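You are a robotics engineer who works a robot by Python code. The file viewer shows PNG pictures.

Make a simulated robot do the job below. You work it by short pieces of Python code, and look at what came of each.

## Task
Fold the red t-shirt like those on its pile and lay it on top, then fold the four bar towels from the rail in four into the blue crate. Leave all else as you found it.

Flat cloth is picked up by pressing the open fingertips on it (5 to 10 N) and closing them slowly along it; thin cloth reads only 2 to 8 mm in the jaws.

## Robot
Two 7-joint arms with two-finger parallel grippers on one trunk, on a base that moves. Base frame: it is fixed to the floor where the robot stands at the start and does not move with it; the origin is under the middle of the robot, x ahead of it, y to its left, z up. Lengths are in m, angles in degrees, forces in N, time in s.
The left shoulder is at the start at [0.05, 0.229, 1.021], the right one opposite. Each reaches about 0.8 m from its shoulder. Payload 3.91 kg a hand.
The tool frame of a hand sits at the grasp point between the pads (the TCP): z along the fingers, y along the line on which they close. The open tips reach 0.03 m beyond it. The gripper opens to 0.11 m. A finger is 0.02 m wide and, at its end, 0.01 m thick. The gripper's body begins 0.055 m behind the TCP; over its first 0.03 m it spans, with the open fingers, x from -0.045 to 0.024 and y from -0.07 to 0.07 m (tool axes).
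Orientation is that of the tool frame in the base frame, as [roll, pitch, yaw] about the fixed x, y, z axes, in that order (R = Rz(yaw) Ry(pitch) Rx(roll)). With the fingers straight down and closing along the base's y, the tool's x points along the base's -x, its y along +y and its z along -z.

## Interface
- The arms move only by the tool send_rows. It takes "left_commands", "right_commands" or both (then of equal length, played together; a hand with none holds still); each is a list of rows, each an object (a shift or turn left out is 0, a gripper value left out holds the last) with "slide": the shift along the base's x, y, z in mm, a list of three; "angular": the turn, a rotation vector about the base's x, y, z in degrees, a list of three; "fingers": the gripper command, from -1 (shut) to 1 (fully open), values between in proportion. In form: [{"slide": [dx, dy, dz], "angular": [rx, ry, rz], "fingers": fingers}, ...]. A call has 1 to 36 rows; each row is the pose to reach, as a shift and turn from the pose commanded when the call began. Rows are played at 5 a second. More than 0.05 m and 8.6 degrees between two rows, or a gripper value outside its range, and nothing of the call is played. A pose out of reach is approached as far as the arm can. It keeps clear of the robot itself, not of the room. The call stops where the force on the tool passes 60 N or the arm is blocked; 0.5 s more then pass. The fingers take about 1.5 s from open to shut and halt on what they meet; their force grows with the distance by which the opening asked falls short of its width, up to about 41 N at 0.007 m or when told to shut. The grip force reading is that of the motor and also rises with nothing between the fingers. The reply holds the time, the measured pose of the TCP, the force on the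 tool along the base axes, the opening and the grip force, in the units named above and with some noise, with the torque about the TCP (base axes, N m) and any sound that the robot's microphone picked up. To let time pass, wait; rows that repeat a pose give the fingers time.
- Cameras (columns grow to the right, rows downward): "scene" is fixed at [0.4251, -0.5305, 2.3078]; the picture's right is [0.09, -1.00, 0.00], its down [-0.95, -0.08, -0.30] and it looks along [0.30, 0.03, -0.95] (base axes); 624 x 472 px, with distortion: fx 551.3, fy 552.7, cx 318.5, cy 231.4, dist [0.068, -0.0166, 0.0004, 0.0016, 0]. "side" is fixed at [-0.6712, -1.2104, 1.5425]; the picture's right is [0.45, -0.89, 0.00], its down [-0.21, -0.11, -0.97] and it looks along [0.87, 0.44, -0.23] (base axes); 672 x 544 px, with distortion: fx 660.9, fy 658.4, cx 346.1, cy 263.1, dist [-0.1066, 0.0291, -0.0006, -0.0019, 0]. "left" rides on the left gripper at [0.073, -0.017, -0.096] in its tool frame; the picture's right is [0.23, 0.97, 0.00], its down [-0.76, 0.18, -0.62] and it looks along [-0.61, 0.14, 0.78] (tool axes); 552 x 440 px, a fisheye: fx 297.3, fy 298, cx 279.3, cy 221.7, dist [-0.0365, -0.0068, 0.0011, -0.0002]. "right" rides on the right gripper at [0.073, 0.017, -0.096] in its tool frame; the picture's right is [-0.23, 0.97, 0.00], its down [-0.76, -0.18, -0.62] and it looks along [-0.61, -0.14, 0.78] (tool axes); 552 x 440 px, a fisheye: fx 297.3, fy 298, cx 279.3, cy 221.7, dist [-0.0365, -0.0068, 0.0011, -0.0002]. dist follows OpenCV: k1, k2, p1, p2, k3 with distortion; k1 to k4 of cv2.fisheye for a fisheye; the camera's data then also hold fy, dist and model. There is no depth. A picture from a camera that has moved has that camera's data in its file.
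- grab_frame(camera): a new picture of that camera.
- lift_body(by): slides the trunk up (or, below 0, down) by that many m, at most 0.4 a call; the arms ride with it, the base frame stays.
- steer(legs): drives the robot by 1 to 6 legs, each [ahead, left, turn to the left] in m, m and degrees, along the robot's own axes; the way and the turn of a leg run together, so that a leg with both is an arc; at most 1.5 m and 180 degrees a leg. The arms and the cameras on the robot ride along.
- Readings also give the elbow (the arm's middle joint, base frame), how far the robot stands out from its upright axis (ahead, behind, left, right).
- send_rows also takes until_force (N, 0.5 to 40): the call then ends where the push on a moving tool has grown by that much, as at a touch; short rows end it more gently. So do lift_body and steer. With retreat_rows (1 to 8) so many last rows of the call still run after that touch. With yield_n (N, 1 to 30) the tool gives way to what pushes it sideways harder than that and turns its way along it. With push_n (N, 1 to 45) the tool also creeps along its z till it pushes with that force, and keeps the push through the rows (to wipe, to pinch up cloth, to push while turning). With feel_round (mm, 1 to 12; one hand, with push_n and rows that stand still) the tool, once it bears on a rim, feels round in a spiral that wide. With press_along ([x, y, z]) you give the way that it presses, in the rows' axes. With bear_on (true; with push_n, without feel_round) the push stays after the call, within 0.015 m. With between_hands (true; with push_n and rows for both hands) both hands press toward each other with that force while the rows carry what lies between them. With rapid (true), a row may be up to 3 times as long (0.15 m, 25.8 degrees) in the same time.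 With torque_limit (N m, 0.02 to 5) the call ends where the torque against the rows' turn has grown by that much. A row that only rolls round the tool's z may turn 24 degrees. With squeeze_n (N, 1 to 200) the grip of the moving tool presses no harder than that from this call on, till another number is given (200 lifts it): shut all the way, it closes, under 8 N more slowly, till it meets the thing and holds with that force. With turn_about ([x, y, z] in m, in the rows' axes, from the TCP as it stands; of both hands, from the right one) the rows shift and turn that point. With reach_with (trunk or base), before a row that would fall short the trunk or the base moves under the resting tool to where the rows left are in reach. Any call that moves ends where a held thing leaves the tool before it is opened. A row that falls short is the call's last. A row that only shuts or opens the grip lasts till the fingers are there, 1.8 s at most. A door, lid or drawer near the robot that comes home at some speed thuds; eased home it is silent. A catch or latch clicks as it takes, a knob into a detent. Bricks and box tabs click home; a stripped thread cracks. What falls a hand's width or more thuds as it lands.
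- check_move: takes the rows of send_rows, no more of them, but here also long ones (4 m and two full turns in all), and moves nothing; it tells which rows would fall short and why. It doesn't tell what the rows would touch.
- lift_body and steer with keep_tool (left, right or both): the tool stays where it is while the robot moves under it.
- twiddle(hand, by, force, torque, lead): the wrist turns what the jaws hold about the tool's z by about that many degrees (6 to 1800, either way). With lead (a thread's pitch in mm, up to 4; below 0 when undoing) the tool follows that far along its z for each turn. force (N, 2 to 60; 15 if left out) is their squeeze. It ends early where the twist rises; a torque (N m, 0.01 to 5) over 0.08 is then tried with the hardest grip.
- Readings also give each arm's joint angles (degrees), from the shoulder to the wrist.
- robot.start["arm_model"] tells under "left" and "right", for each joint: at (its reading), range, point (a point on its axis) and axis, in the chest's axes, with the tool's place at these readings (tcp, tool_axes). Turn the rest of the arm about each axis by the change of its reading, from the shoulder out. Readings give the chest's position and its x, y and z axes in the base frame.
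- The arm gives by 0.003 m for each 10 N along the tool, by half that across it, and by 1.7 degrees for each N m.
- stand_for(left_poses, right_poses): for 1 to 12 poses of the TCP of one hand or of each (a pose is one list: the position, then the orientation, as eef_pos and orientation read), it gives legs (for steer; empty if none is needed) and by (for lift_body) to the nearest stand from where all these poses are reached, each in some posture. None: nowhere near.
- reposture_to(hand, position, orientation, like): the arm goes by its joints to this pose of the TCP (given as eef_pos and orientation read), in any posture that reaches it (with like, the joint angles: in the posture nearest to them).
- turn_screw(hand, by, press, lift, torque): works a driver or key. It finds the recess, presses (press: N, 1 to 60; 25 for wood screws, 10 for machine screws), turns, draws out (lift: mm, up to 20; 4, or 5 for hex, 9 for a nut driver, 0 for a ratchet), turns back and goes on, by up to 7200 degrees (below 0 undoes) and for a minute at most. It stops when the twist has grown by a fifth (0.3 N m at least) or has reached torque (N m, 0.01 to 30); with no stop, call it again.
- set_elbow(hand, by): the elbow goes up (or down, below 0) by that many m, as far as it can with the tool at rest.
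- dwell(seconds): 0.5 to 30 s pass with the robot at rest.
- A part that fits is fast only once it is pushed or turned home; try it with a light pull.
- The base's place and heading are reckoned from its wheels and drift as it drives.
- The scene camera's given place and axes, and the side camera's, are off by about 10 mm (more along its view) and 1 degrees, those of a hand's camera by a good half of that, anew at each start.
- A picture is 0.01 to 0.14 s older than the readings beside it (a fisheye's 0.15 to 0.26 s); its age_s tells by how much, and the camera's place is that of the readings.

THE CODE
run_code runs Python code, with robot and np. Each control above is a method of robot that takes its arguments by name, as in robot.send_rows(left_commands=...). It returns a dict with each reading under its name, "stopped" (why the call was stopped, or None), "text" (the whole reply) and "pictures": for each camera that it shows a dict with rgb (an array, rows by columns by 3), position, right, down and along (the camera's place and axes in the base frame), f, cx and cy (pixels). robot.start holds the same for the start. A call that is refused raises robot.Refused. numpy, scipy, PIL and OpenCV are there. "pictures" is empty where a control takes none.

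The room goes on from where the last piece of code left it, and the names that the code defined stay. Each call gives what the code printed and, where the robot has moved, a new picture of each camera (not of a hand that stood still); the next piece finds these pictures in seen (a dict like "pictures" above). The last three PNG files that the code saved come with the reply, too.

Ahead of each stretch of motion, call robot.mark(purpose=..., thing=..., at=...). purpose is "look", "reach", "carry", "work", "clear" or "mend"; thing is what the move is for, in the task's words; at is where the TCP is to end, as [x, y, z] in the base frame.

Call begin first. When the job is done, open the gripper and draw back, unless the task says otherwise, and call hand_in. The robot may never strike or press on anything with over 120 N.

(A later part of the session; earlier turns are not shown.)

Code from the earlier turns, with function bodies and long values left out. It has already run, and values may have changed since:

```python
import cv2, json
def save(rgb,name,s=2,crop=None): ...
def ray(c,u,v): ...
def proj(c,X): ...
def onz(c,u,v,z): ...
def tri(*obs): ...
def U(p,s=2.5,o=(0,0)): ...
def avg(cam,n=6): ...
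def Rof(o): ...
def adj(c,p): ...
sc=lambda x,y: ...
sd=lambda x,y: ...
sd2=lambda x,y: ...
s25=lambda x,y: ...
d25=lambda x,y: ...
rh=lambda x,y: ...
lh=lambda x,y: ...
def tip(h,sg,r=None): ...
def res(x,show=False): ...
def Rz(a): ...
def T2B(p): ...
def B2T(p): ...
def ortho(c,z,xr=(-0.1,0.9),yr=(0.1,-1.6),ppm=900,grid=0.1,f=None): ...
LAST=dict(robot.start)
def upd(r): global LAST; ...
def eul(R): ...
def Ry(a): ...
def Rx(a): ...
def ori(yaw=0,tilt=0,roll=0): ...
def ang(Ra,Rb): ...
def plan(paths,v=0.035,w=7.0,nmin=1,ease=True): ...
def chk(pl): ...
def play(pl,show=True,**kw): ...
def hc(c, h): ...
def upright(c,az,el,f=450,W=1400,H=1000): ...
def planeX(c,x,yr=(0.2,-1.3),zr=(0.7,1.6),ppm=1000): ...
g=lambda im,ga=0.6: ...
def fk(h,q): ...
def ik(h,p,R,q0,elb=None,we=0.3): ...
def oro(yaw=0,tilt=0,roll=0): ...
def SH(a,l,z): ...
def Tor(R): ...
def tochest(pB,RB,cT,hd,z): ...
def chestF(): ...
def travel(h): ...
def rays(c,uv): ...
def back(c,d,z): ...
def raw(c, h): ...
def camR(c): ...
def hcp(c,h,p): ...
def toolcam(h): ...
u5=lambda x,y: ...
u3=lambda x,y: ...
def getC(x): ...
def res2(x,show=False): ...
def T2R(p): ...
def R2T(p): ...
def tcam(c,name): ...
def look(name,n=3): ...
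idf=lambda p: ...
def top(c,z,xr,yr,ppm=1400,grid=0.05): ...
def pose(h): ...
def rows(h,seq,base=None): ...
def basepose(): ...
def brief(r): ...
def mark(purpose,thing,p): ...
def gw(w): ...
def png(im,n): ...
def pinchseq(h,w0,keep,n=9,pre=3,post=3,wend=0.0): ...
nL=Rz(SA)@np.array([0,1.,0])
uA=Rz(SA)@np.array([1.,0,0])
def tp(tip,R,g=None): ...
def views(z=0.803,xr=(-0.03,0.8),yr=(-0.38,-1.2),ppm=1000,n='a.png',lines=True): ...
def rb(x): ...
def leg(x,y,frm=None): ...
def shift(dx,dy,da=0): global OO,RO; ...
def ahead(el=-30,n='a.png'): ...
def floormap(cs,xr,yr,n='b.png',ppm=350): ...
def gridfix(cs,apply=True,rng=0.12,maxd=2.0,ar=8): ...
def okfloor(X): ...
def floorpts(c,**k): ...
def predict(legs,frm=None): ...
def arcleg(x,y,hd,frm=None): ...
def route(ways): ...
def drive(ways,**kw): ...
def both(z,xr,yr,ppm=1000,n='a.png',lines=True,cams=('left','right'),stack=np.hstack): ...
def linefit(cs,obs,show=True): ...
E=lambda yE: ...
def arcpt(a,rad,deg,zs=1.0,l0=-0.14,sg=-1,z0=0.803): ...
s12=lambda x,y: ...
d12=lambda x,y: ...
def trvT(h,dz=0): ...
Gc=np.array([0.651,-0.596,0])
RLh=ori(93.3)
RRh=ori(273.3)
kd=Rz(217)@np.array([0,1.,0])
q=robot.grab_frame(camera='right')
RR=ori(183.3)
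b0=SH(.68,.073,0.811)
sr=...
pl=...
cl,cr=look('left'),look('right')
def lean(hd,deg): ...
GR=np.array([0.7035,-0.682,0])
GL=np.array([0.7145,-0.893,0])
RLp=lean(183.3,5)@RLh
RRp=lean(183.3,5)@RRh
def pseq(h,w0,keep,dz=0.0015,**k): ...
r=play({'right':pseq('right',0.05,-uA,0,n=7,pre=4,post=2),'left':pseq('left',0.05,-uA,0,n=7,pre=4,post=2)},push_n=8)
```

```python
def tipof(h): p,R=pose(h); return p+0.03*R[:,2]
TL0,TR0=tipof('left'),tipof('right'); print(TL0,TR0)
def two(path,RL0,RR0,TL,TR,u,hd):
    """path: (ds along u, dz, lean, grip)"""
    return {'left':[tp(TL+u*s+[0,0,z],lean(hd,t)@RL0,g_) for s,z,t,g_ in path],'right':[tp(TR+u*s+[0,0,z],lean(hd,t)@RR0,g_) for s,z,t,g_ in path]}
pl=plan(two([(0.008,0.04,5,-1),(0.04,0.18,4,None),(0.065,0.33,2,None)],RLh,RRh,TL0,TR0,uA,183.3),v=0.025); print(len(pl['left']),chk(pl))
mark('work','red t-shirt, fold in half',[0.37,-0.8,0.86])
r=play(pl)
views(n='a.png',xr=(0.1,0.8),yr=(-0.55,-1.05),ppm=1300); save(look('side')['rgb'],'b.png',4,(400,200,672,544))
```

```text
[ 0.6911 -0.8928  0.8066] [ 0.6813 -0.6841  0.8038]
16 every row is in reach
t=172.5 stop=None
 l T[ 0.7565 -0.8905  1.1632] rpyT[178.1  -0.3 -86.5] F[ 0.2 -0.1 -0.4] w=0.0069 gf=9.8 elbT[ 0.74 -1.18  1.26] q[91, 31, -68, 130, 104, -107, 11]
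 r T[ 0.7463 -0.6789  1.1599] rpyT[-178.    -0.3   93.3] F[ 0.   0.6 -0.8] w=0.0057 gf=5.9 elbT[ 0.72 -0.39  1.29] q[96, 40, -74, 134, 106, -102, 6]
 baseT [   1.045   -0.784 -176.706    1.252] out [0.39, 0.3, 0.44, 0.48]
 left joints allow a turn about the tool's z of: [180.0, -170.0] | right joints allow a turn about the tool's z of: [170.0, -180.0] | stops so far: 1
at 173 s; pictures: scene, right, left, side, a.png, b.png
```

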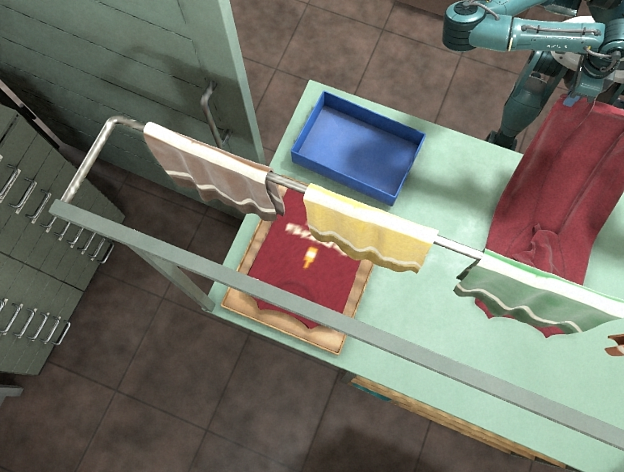

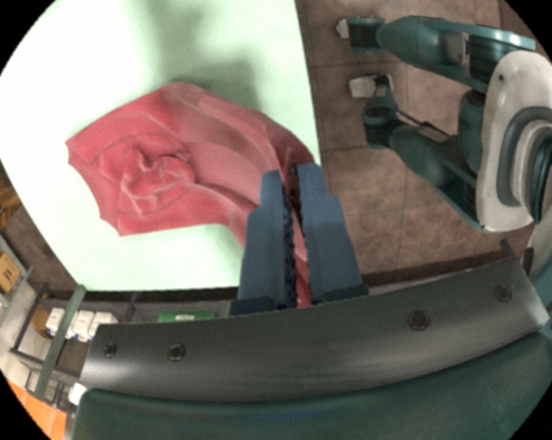

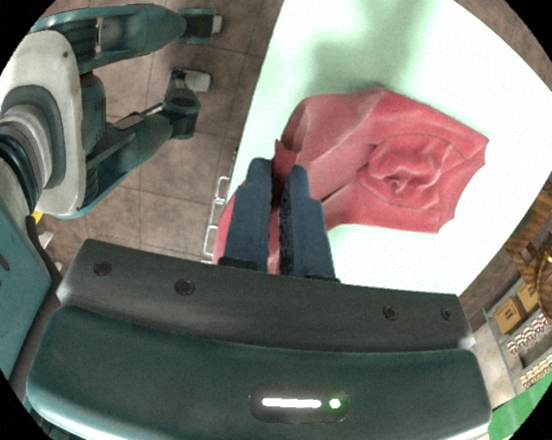

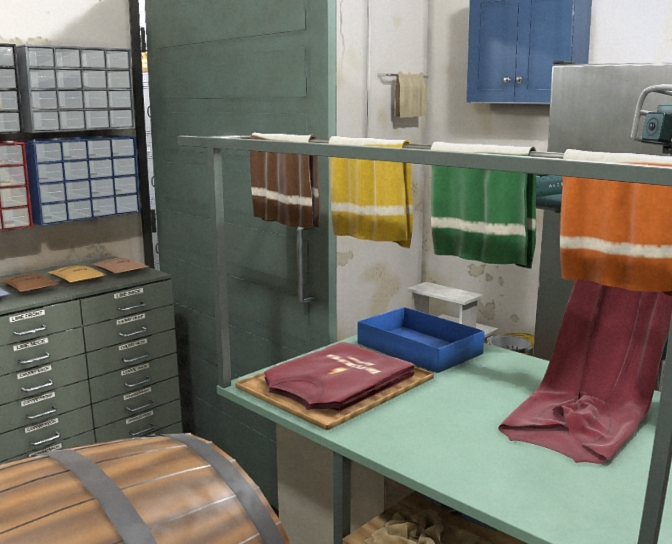

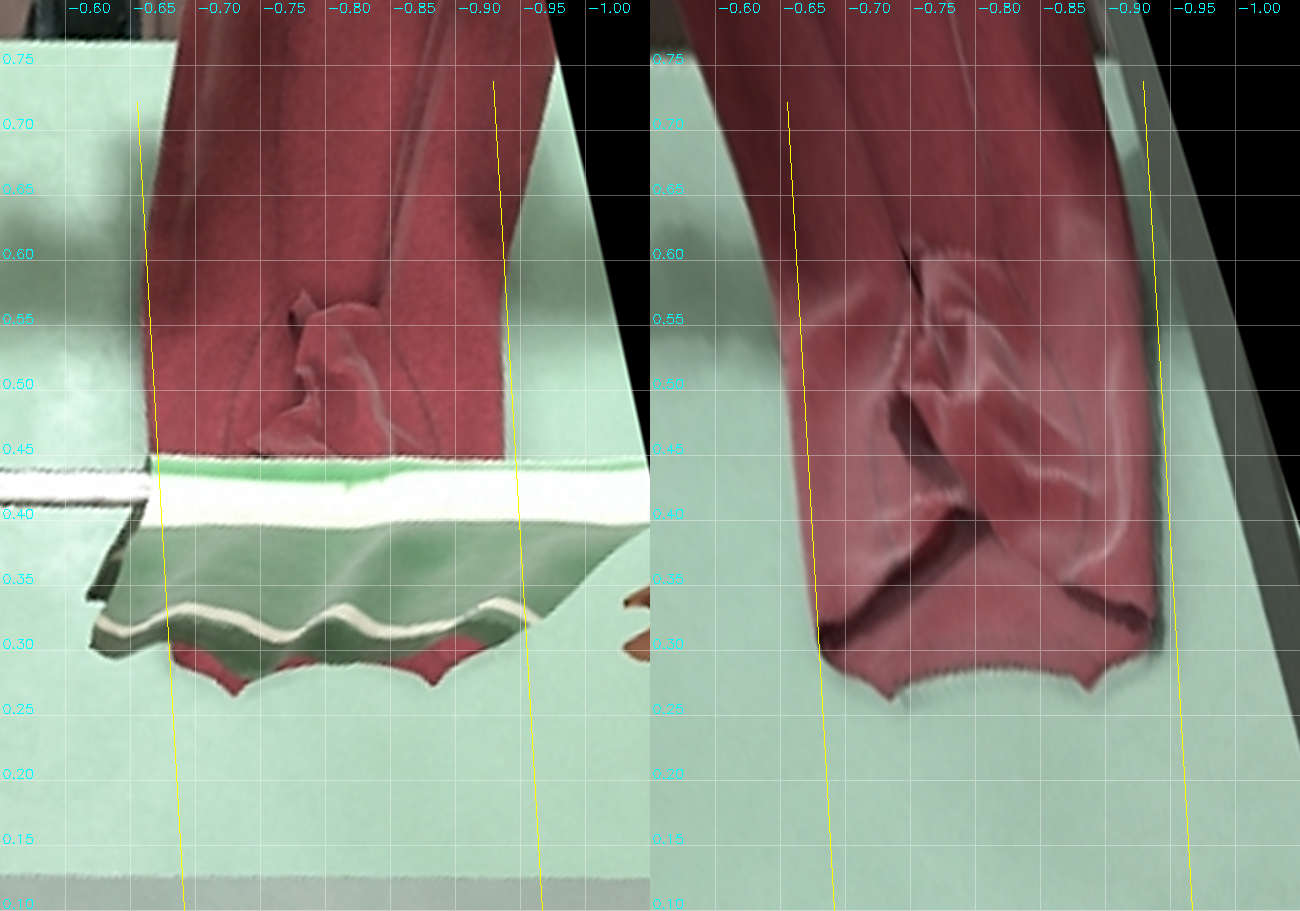

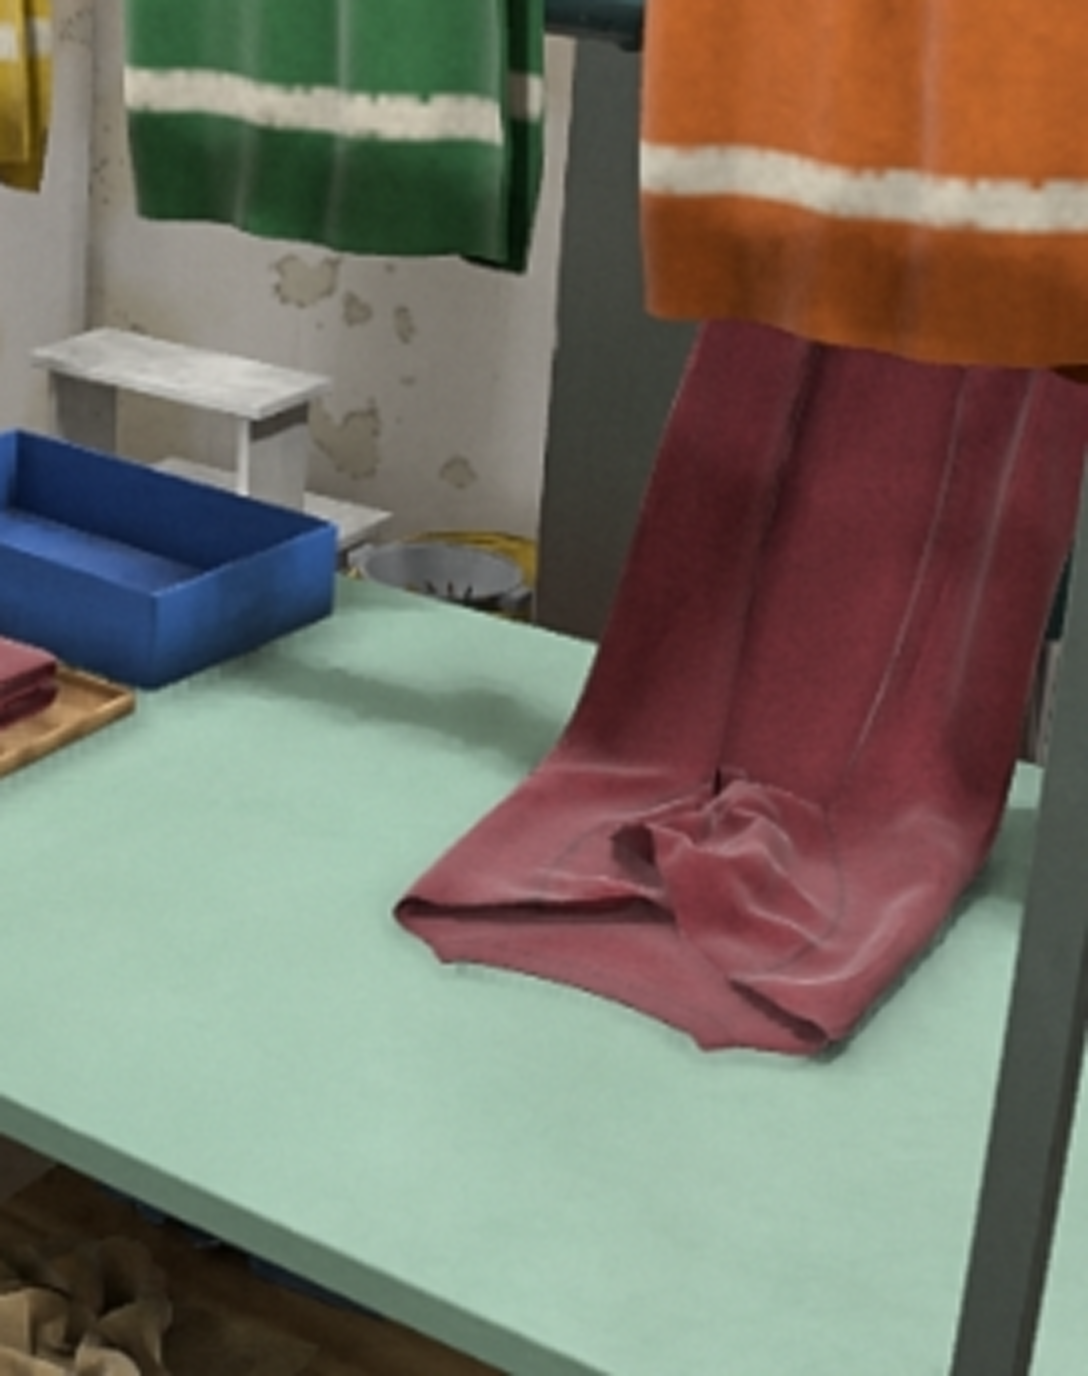

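```python
r=upd(robot.steer(legs=[[0.065,0,0]])); brief(r)
TL1,TR1=tipof('left'),tipof('right'); C=(TL1+TR1)/2; dv=(TR0-TL0)/2; dv[2]=0; print(C)
def twoC(path,dv,RL0,RR0,hd,dzL=0.003):
    return {'left':[tp(np.array(c)-dv+[0,0,dzL],lean(hd,t)@RL0,g_) for c,t,g_ in path],'right':[tp(np.array(c)+dv,lean(hd,t)@RR0,g_) for c,t,g_ in path]}
path=[([0.60,-0.787,1.085],8,-1),([0.49,-0.792,1.02],15,-1),([0.40,-0.797,0.925],21,-1),([0.355,-0.80,0.865],24,-1),([0.345,-0.80,0.84],24,-1)]
pl=plan(twoC(path,dv,RLh,RRh,183.3),v=0.024); print(len(pl['left']),chk(pl))
r=play(pl)
views(n='a.png',xr=(0.2,0.8),yr=(-0.55,-1.05),ppm=1500); save(look('side')['rgb'],'b.png',5,(420,280,672,500))
png(np.hstack([g(look(h)['rgb'],.8) for h in ('left','right')]),'c.png')
```

```text
t=174.2 stop=None
 l T[ 0.6915 -0.8941  1.1628] rpyT[178.2  -0.3 -86.5] F[ 0.1 -0.1 -0.5] w=0.0069 gf=10.4 elbT[ 0.68 -1.18  1.26] q[91, 31, -68, 130, 104, -107, 11]
 r T[ 0.6814 -0.683   1.1599] rpyT[-178.1   -0.3   93.4] F[-0.1 -0.  -0.2] w=0.0057 gf=6.0 elbT[ 0.66 -0.39  1.29] q[96, 40, -74, 134, 106, -102, 6]
 baseT [   0.979   -0.788 -176.694    1.252] out [0.39, 0.3, 0.44, 0.48]
 stops so far: 1
[ 0.6855 -0.7886  1.1314]
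22 every row is in reach
t=179.4 stop=None
 l T[ 0.3624 -0.9035  0.8706] rpyT[156.    0.2 -86.7] F[ 1.  -0.4 -0.2] w=0.0066 gf=9.7 elbT[ 0.66 -1.08  1.14] q[69, 12, -93, 56, 56, -57, -34]
 r T[ 0.352  -0.6948  0.8677] rpyT[-156.     0.    93.1] F[ 1.2  0.1 -0.9] w=0.0057 gf=5.5 elbT[ 0.64 -0.49  1.14] q[68, 19, -92, 61, 56, -56, -37]
 baseT [   0.98    -0.788 -176.694    1.252] out [0.65, 0.3, 0.34, 0.38]
 left joints allow a turn about the tool's z of: [140.0, -250.0] | right joints allow a turn about the tool's z of: [260.0, -140.0] | stops so far: 1
at 180 s; pictures: scene, right, left, side, a.png, b.png, c.png
```

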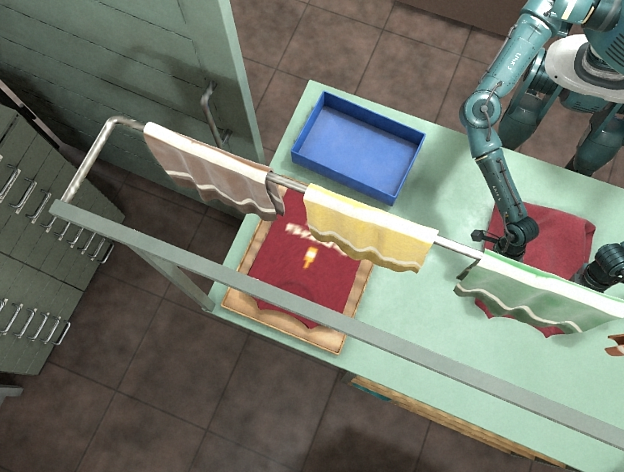

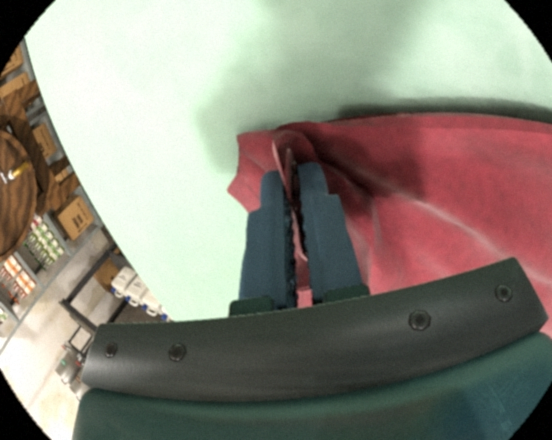

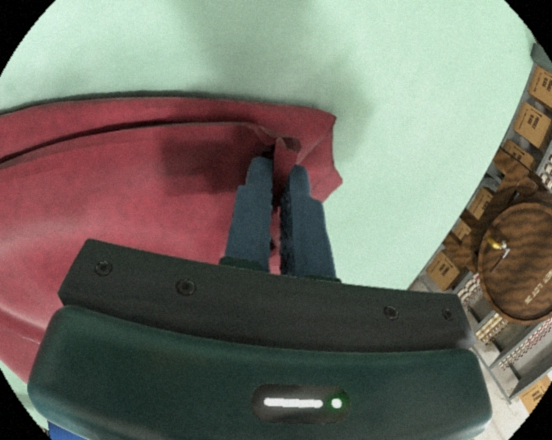

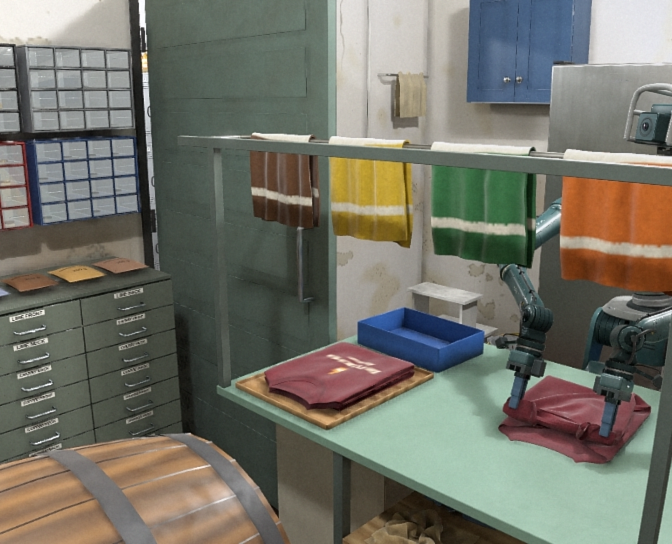

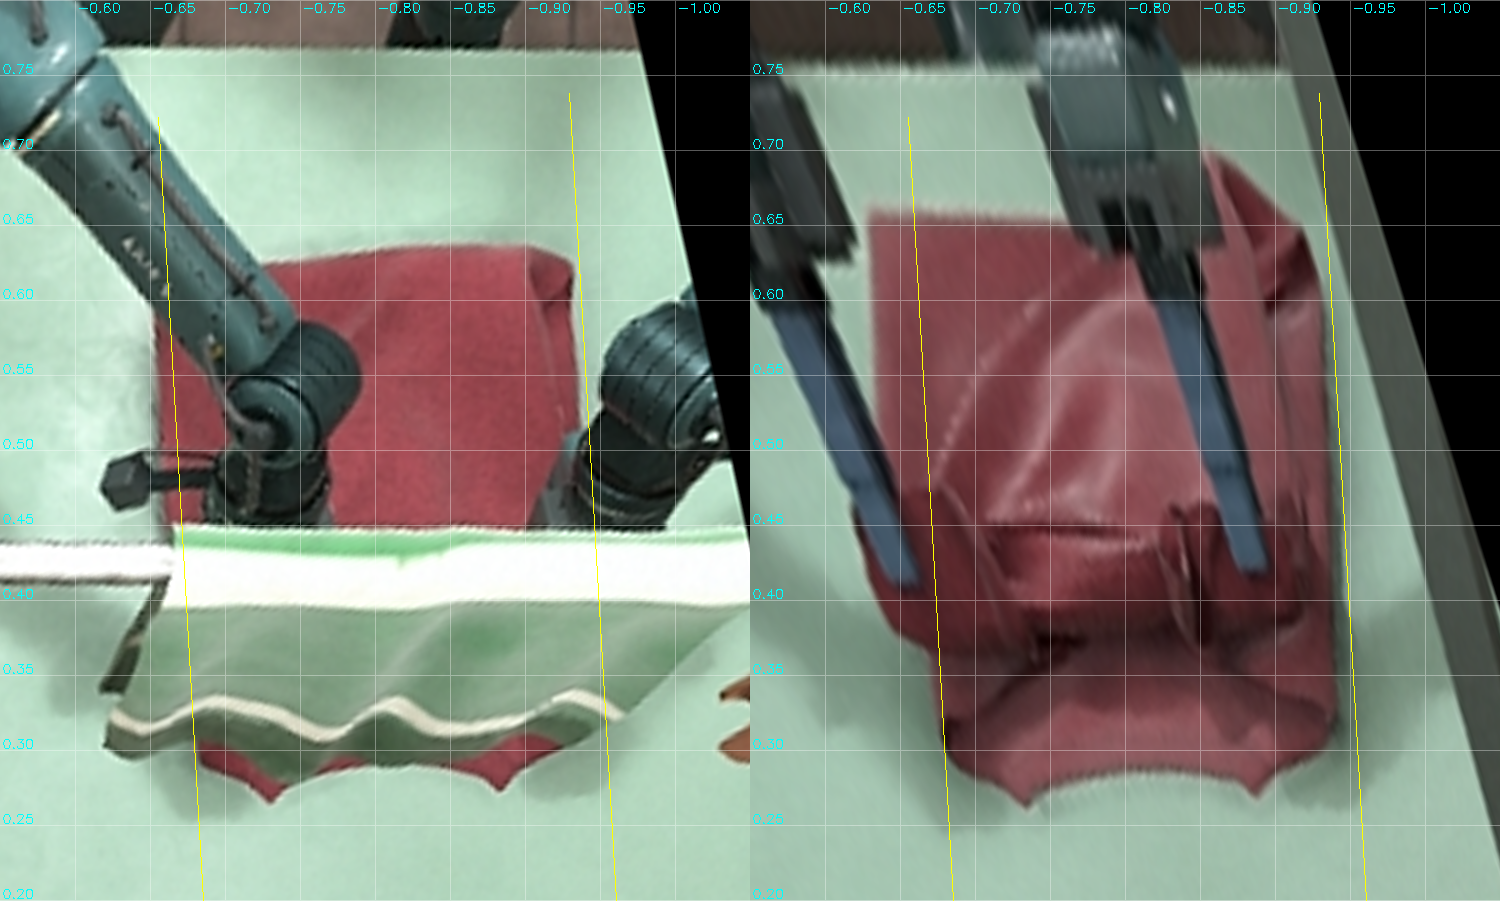

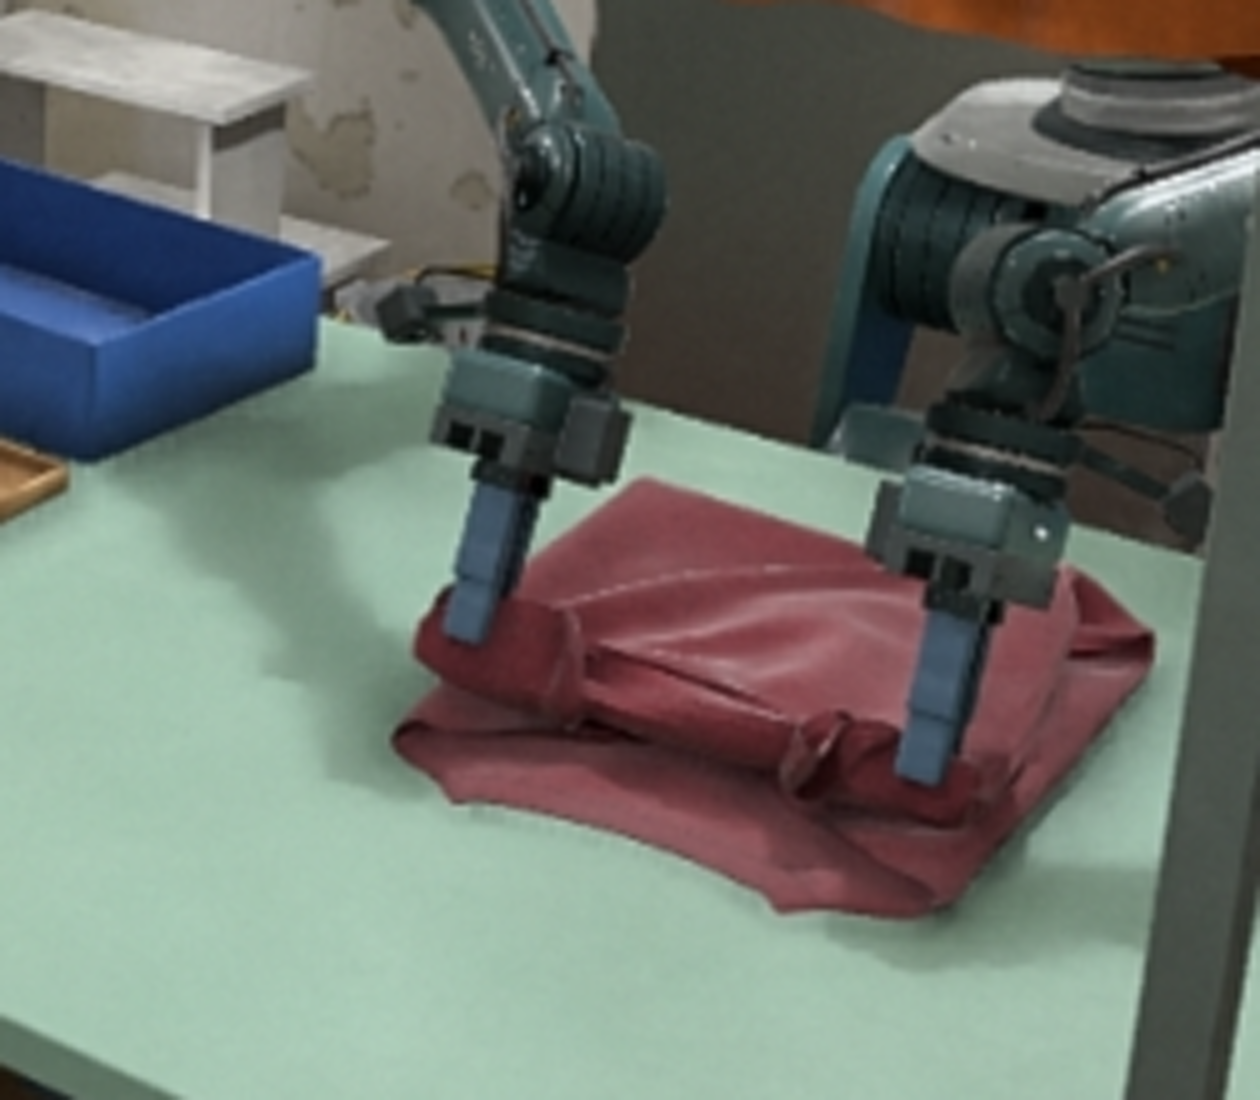

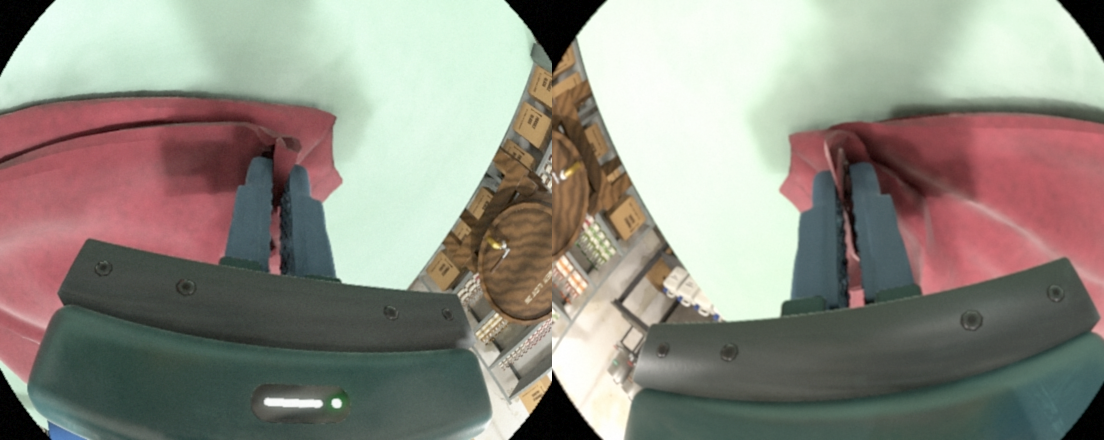

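```python
c0=np.array([0.343,-0.801,0.826]); f=-uA
path=[(c0+[0,0,.006],23,None),(c0,22,None),(c0+f*.005,22,gw(.016)),(c0+f*.011+[0,0,.004],22,gw(.028)),(c0+f*.017+[0,0,.009],22,gw(.04)),(c0+f*.027+[0,0,.013],22,None),(c0+f*.039+[0,0,.013],23,None),(c0+f*.05+[0,0,.014],24,None),(c0+f*.055+[0,0,.025],25,None),(c0+f*.05+[0,0,.05],25,None)]
pl=twoC(path,dv,RLh,RRh,183.3); print(chk(pl))
mark('clear','red t-shirt, hem',[0.6,-0.8,0.93])
r=play(pl,show=False)
r=play(plan(twoC([([0.45,-0.797,0.905],16,gw(0.075)),([0.60,-0.79,0.895],6,None)],dv,RLh,RRh,183.3),v=0.035))
views(n='a.png',xr=(0.2,0.8),yr=(-0.55,-1.05),ppm=1500); save(look('side')['rgb'],'b.png',5,(420,280,672,500))
cl,cr=look('left'),look('right')
png(np.hstack([top(cr,0.815,(0.45,0.72),(-0.58,-0.82),3000,0.02),top(cl,0.815,(0.45,0.72),(-0.76,-1.0),3000,0.02)]),'c.png')
```

```text
every row is in reach
t=184.8 stop=None
 l T[ 0.6085 -0.8932  0.9286] rpyT[173.6   0.  -86.9] F[ 0.1 -0.2 -0.1] w=0.0747 gf=0.0 elbT[ 0.69 -1.18  1.16] q[71, 32, -96, 114, 62, -82, -5]
 r T[ 0.5985 -0.6854  0.9248] rpyT[-174.    -0.1   93.2] F[ 0.1  0.3 -0.3] w=0.0747 gf=0.1 elbT[ 0.67 -0.39  1.16] q[70, 40, -95, 117, 62, -81, -9]
 baseT [   0.98    -0.788 -176.694    1.252] out [0.43, 0.3, 0.44, 0.48]
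 left joints allow a turn about the tool's z of: [180.0, -210.0] | right joints allow a turn about the tool's z of: [210.0, -170.0] | stops so far: 1
at 185 s; pictures: scene, right, left, side, a.png, b.png, c.png
```

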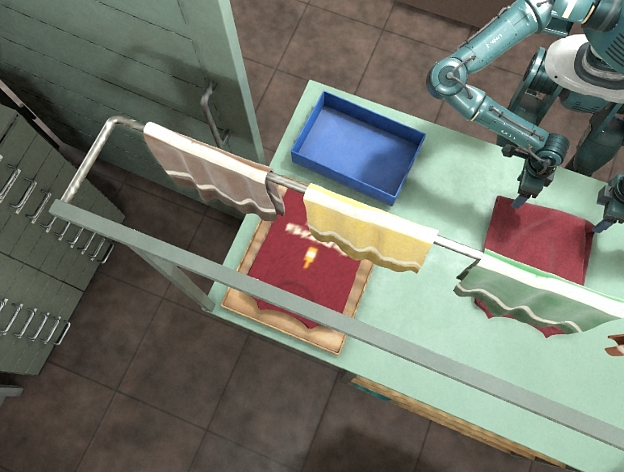

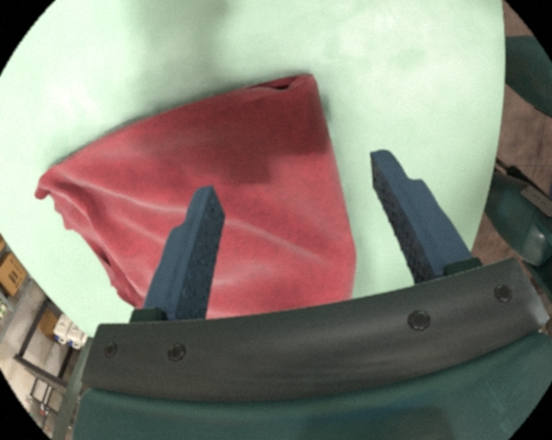

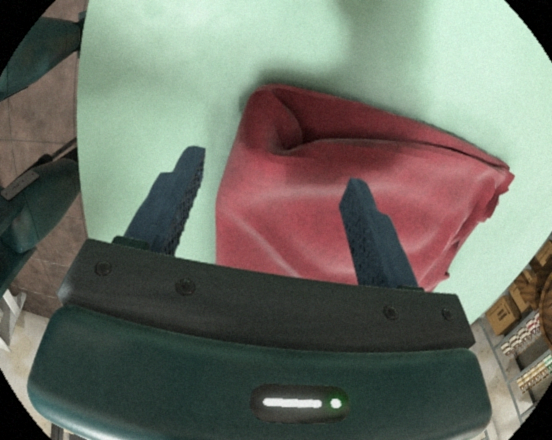

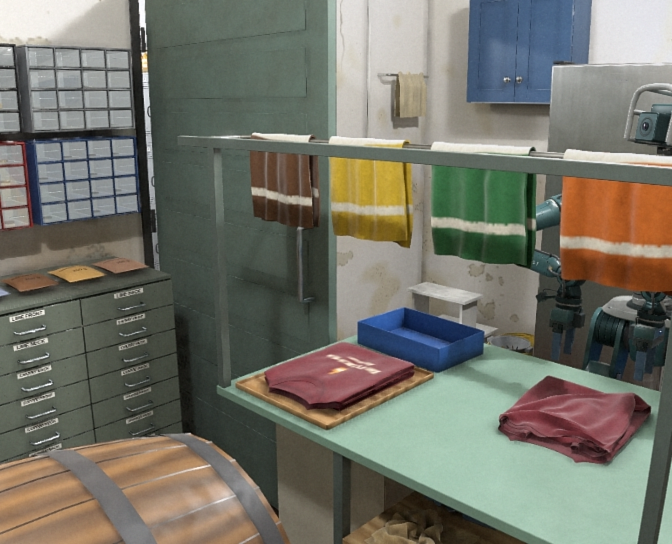

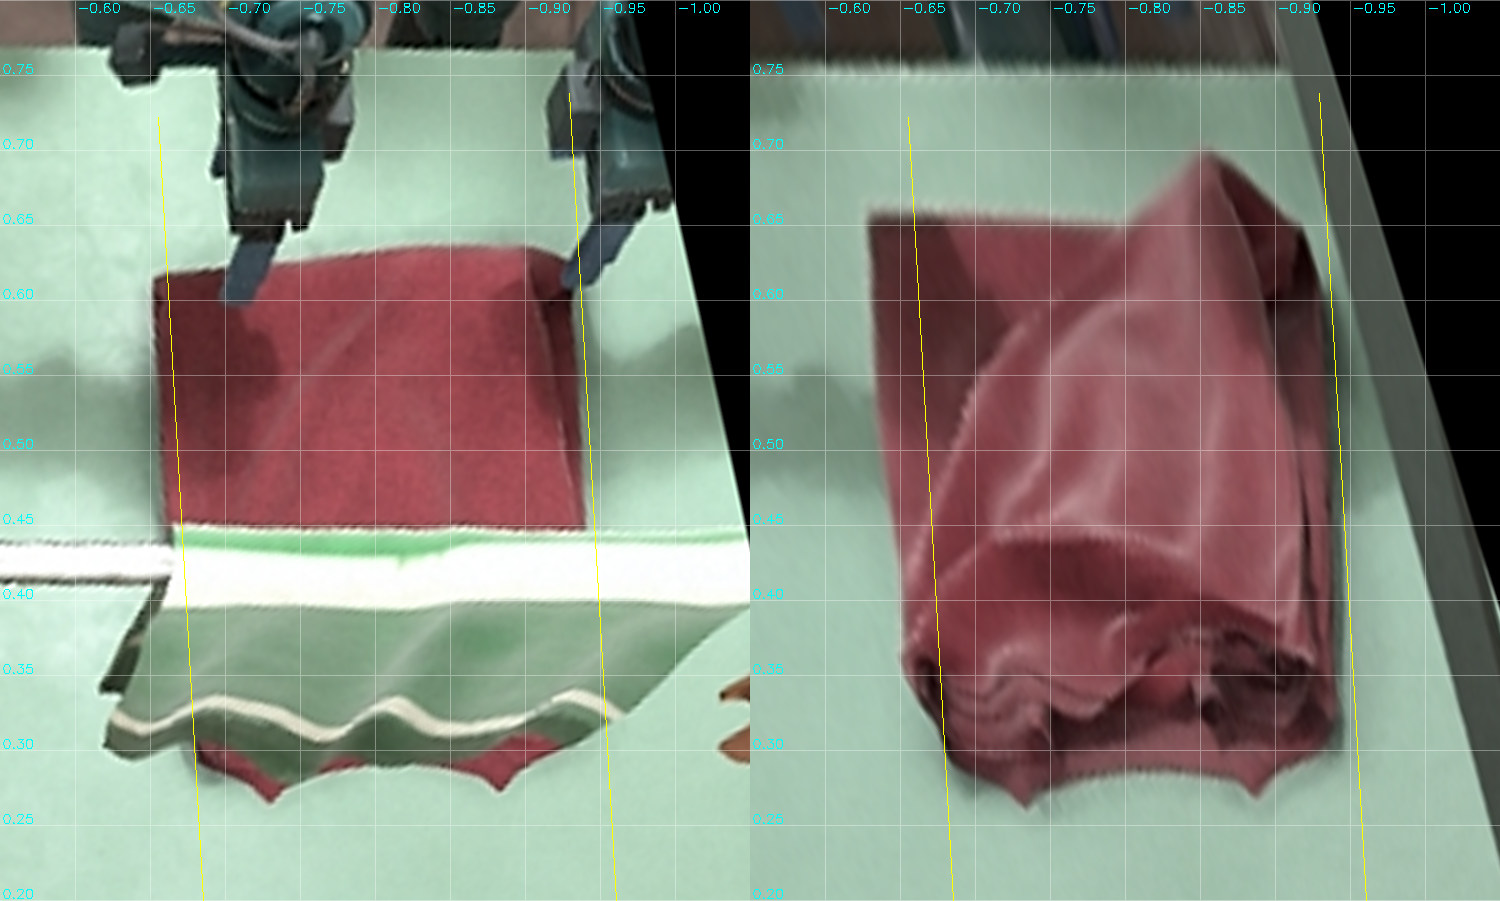

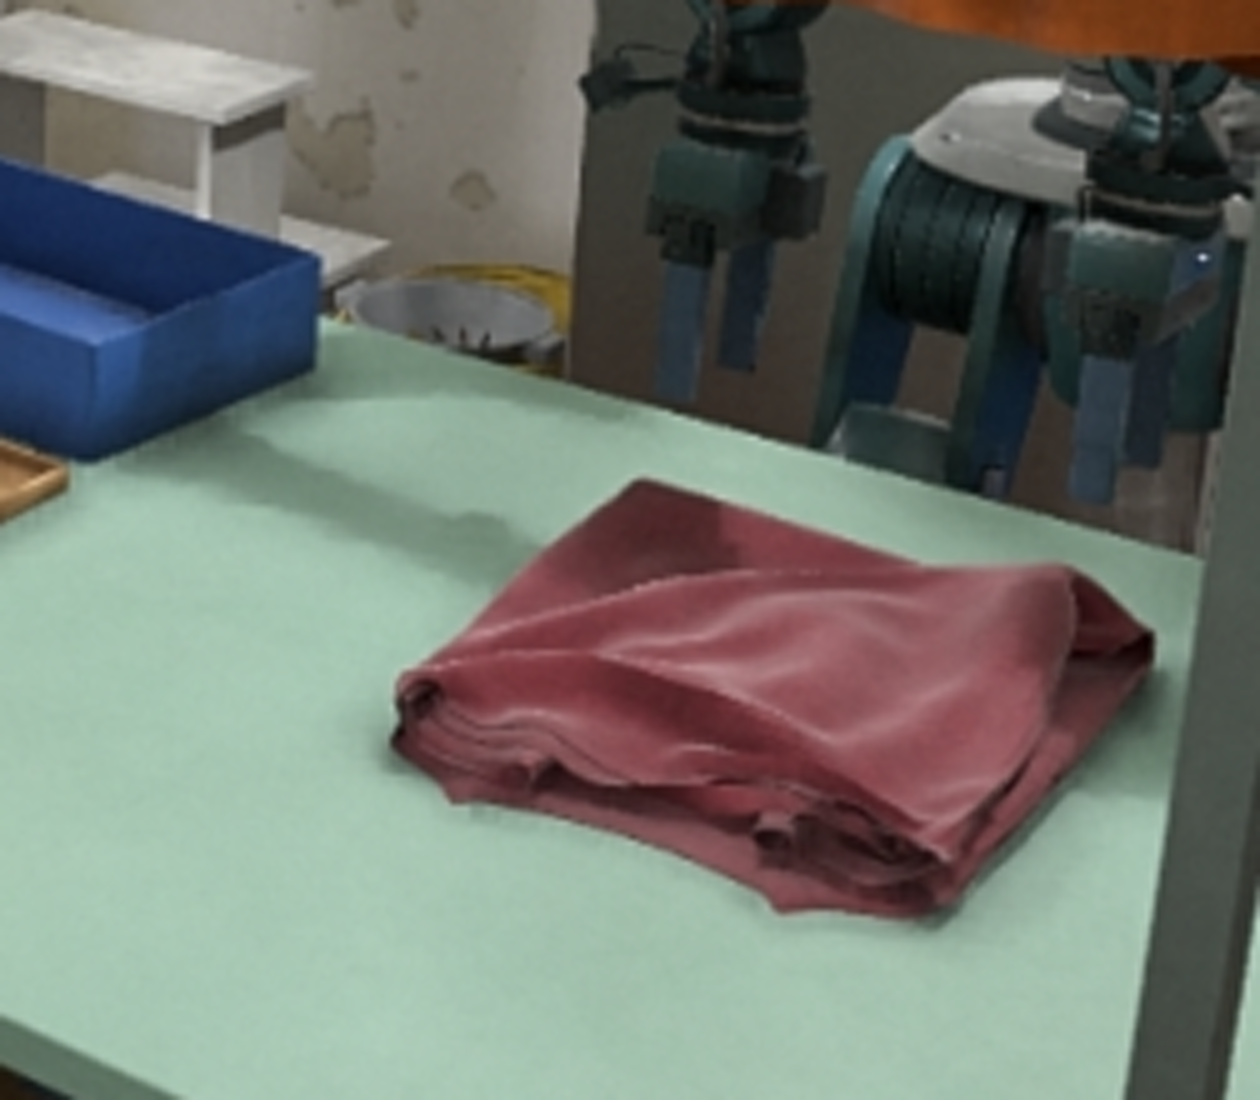

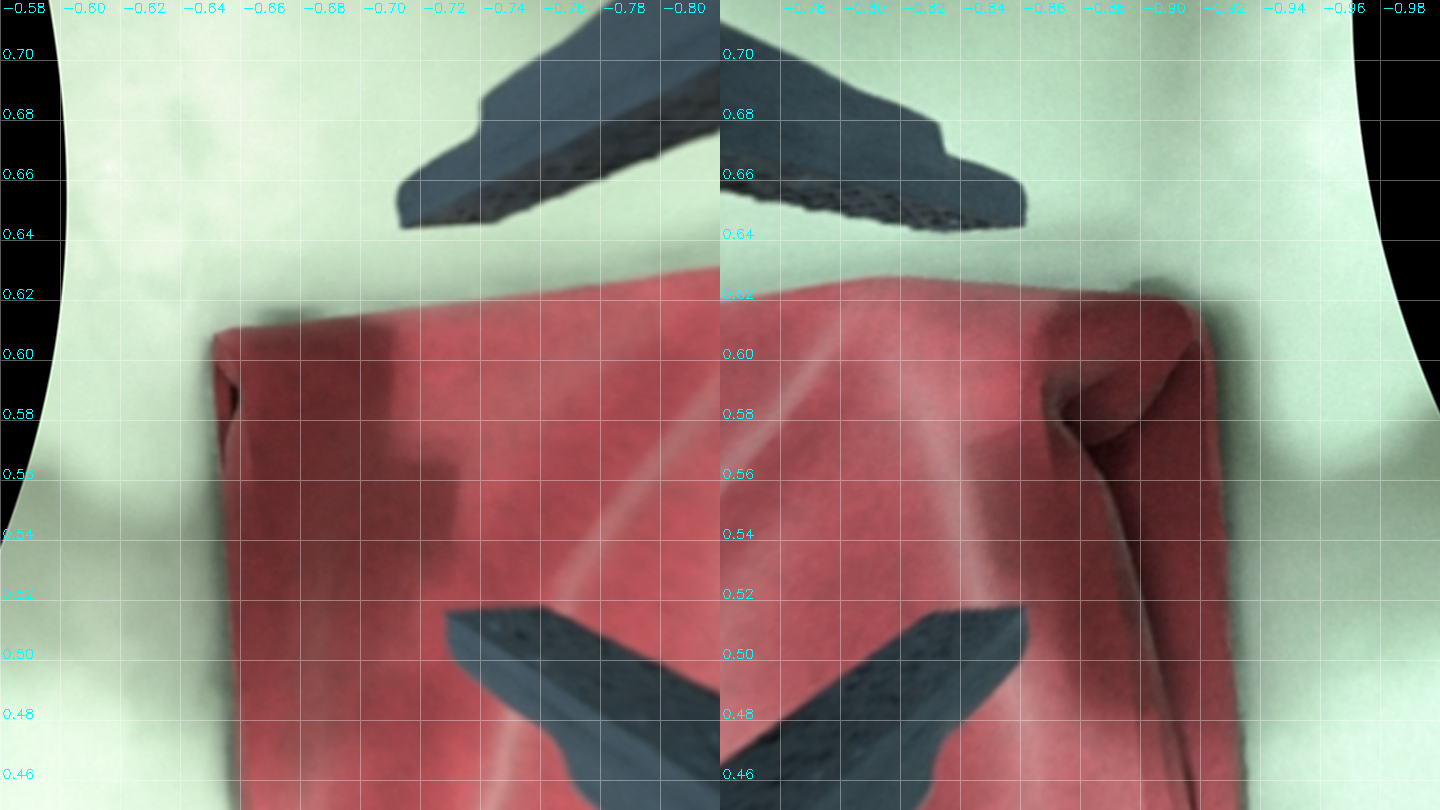

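```python
def segd2(P,a,b):
    d=b-a; t=np.clip(((P-a)@d)/(d@d),0,1); return np.linalg.norm(P-(a+t*d))
POST=np.array([0.014,-0.014])
def elbow(S_,W,sw,sg):
    d=W-S_; L=np.linalg.norm(d)
    if L>0.604 or L<0.225: return None
    n=d/L; a=(0.3106**2-0.3007**2+L*L)/(2*L); rr=np.sqrt(max(0.3106**2-a*a,0))
    dn=np.array([0,0,-1.]); dn=dn-n*(dn@n); dn/=np.linalg.norm(dn); out=sg*np.cross(dn,n)*-1
    return S_+a*n+rr*(np.cos(np.radians(sw))*dn+np.sin(np.radians(sw))*out)
def sh(b,sg): return np.array([b[0],b[1],b[3]])+Rz(b[2])@np.array([0.05,sg*0.229,0])
print(elbow(np.zeros(3),np.array([.4,0,0]),90,1))
def postclr(S_,E_,W):
    return min(np.linalg.norm(S_[:2]-POST)-0.09,segd2(POST,S_[:2],E_[:2])-0.055,np.linalg.norm(E_[:2]-POST)-0.062,segd2(POST,E_[:2],W[:2])-0.046)-0.016
out=[]
for bx in np.arange(-0.36,-0.2,0.02):
  for hd in range(-50,1,5):
    for bz in (1.15,1.2,1.25):
      for ln in (30,40,48):
        for rl in (0,12,20):
            b=(bx,-0.24,hd,bz); zt=(Ry(-ln)@Rx(rl)@[0,0,-1.]); ztr=(Ry(-ln)@Rx(min(rl,12))@[0,0,-1.])
            WL=np.array([0.37,-0.149,0.86])-0.22*zt; WR=np.array([0.37,-0.324,0.86])-0.22*ztr
            LR=np.linalg.norm(WR-sh(b,-1)); E_=elbow(sh(b,1),WL,10,1)
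            if E_ is None or LR>0.595: continue
            out.append((round(postclr(sh(b,1),E_,WL),3),round(bx,2),hd,bz,ln,rl,round(LR,3),round(np.linalg.norm(WL-sh(b,1)),3)))
out.sort(reverse=True)
for o in out[:12]: print(o)
print([o for o in out if o[4]==40][:6]); print([o for o in out if o[5]==0][:4]);print([o for o in out if o[4]==30][:4])
```

```text
[ 0.2076  0.2311 -0.    ]
(np.float64(0.036), np.float64(-0.36), 0, 1.2, 48, 20, np.float64(0.565), np.float64(0.603))
(np.float64(0.032), np.float64(-0.36), 0, 1.15, 48, 20, np.float64(0.549), np.float64(0.588))
(np.float64(0.029), np.float64(-0.36), 0, 1.25, 48, 12, np.float64(0.584), np.float64(0.604))
(np.float64(0.029), np.float64(-0.36), 0, 1.15, 40, 20, np.float64(0.565), np.float64(0.602))
(np.float64(0.029), np.float64(-0.36), -5, 1.2, 48, 20, np.float64(0.584), np.float64(0.584))
(np.float64(0.027), np.float64(-0.34), 0, 1.2, 48, 20, np.float64(0.546), np.float64(0.585))
(np.float64(0.027), np.float64(-0.36), 0, 1.2, 48, 12, np.float64(0.565), np.float64(0.585))
(np.float64(0.025), np.float64(-0.34), -5, 1.25, 48, 20, np.float64(0.585), np.float64(0.586))
(np.float64(0.025), np.float64(-0.36), -5, 1.15, 48, 20, np.float64(0.569), np.float64(0.568))
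(np.float64(0.023), np.float64(-0.34), 0, 1.25, 48, 12, np.float64(0.566), np.float64(0.587))
(np.float64(0.023), np.float64(-0.34), 0, 1.2, 40, 20, np.float64(0.559), np.float64(0.597))
(np.float64(0.023), np.float64(-0.34), 0, 1.15, 48, 20, np.float64(0.53), np.float64(0.57))
[(np.float64(0.029), np.float64(-0.36), 0, 1.15, 40, 20, np.float64(0.565), np.float64(0.602)), (np.float64(0.023), np.float64(-0.34), 0, 1.2, 40, 20, np.float64(0.559), np.float64(0.597)), (np.float64(0.021), np.float64(-0.36), -5, 1.15, 40, 20, np.float64(0.585), np.float64(0.582)), (np.float64(0.019), np.float64(-0.36), 0, 1.2, 40, 12, np.float64(0.578), np.float64(0.598)), (np.float64(0.018), np.float64(-0.32), 0, 1.25, 40, 20, np.float64(0.559), np.float64(0.597)), (np.float64(0.018), np.float64(-0.34), 0, 1.15, 40, 20, np.float64(0.546), np.float64(0.584))]
[(np.float64(0.008), np.float64(-0.36), 0, 1.25, 48, 0, np.float64(0.589), np.float64(0.587)), (np.float64(0.004), np.float64(-0.36), 0, 1.2, 48, 0, np.float64(0.57), np.float64(0.568)), (np.float64(0.002), np.float64(-0.34), 0, 1.25, 48, 0, np.float64(0.571), np.float64(0.57)), (np.float64(0.002), np.float64(-0.36), 0, 1.2, 40, 0, np.float64(0.584), np.float64(0.582))]
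[(np.float64(0.015), np.float64(-0.32), 0, 1.2, 30, 20, np.float64(0.563), np.float64(0.599)), (np.float64(0.013), np.float64(-0.34), -5, 1.15, 30, 20, np.float64(0.591), np.float64(0.586)), (np.float64(0.011), np.float64(-0.32), 0, 1.15, 30, 20, np.float64(0.551), np.float64(0.588)), (np.float64(0.01), np.float64(-0.3), 0, 1.25, 30, 20, np.float64(0.56), np.float64(0.597))]
at 185 s; pictures: none, as the robot has not moved
```

```python
import time
brief(LAST)
```

```text
t=184.8 stop=None
 l T[ 0.6085 -0.8932  0.9286] rpyT[173.6   0.  -86.9] F[ 0.1 -0.2 -0.1] w=0.0747 gf=0.0 elbT[ 0.69 -1.18  1.16] q[71, 32, -96, 114, 62, -82, -5]
 r T[ 0.5985 -0.6854  0.9248] rpyT[-174.    -0.1   93.2] F[ 0.1  0.3 -0.3] w=0.0747 gf=0.1 elbT[ 0.67 -0.39  1.16] q[70, 40, -95, 117, 62, -81, -9]
 baseT [   0.98    -0.788 -176.694    1.252] out [0.43, 0.3, 0.44, 0.48]
 left joints allow a turn about the tool's z of: [180.0, -210.0] | right joints allow a turn about the tool's z of: [210.0, -170.0] | stops so far: 1
at 185 s; pictures: none, as the robot has not moved
```

```python
cs={n:look(n) for n in ['scene','side','left','right']}
a=top(cs['scene'],0.815,(-0.03,0.8),(0.05,-1.2),800)
png(a,'a.png')
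png(np.hstack([g(cs['left']['rgb'],0.7),g(cs['right']['rgb'],0.7)]),'b.png')
png(cv2.resize(cs['side']['rgb'],None,fx=1.5,fy=1.5),'c.png')
```

```text
at 185 s; pictures: a.png, b.png, c.png
```

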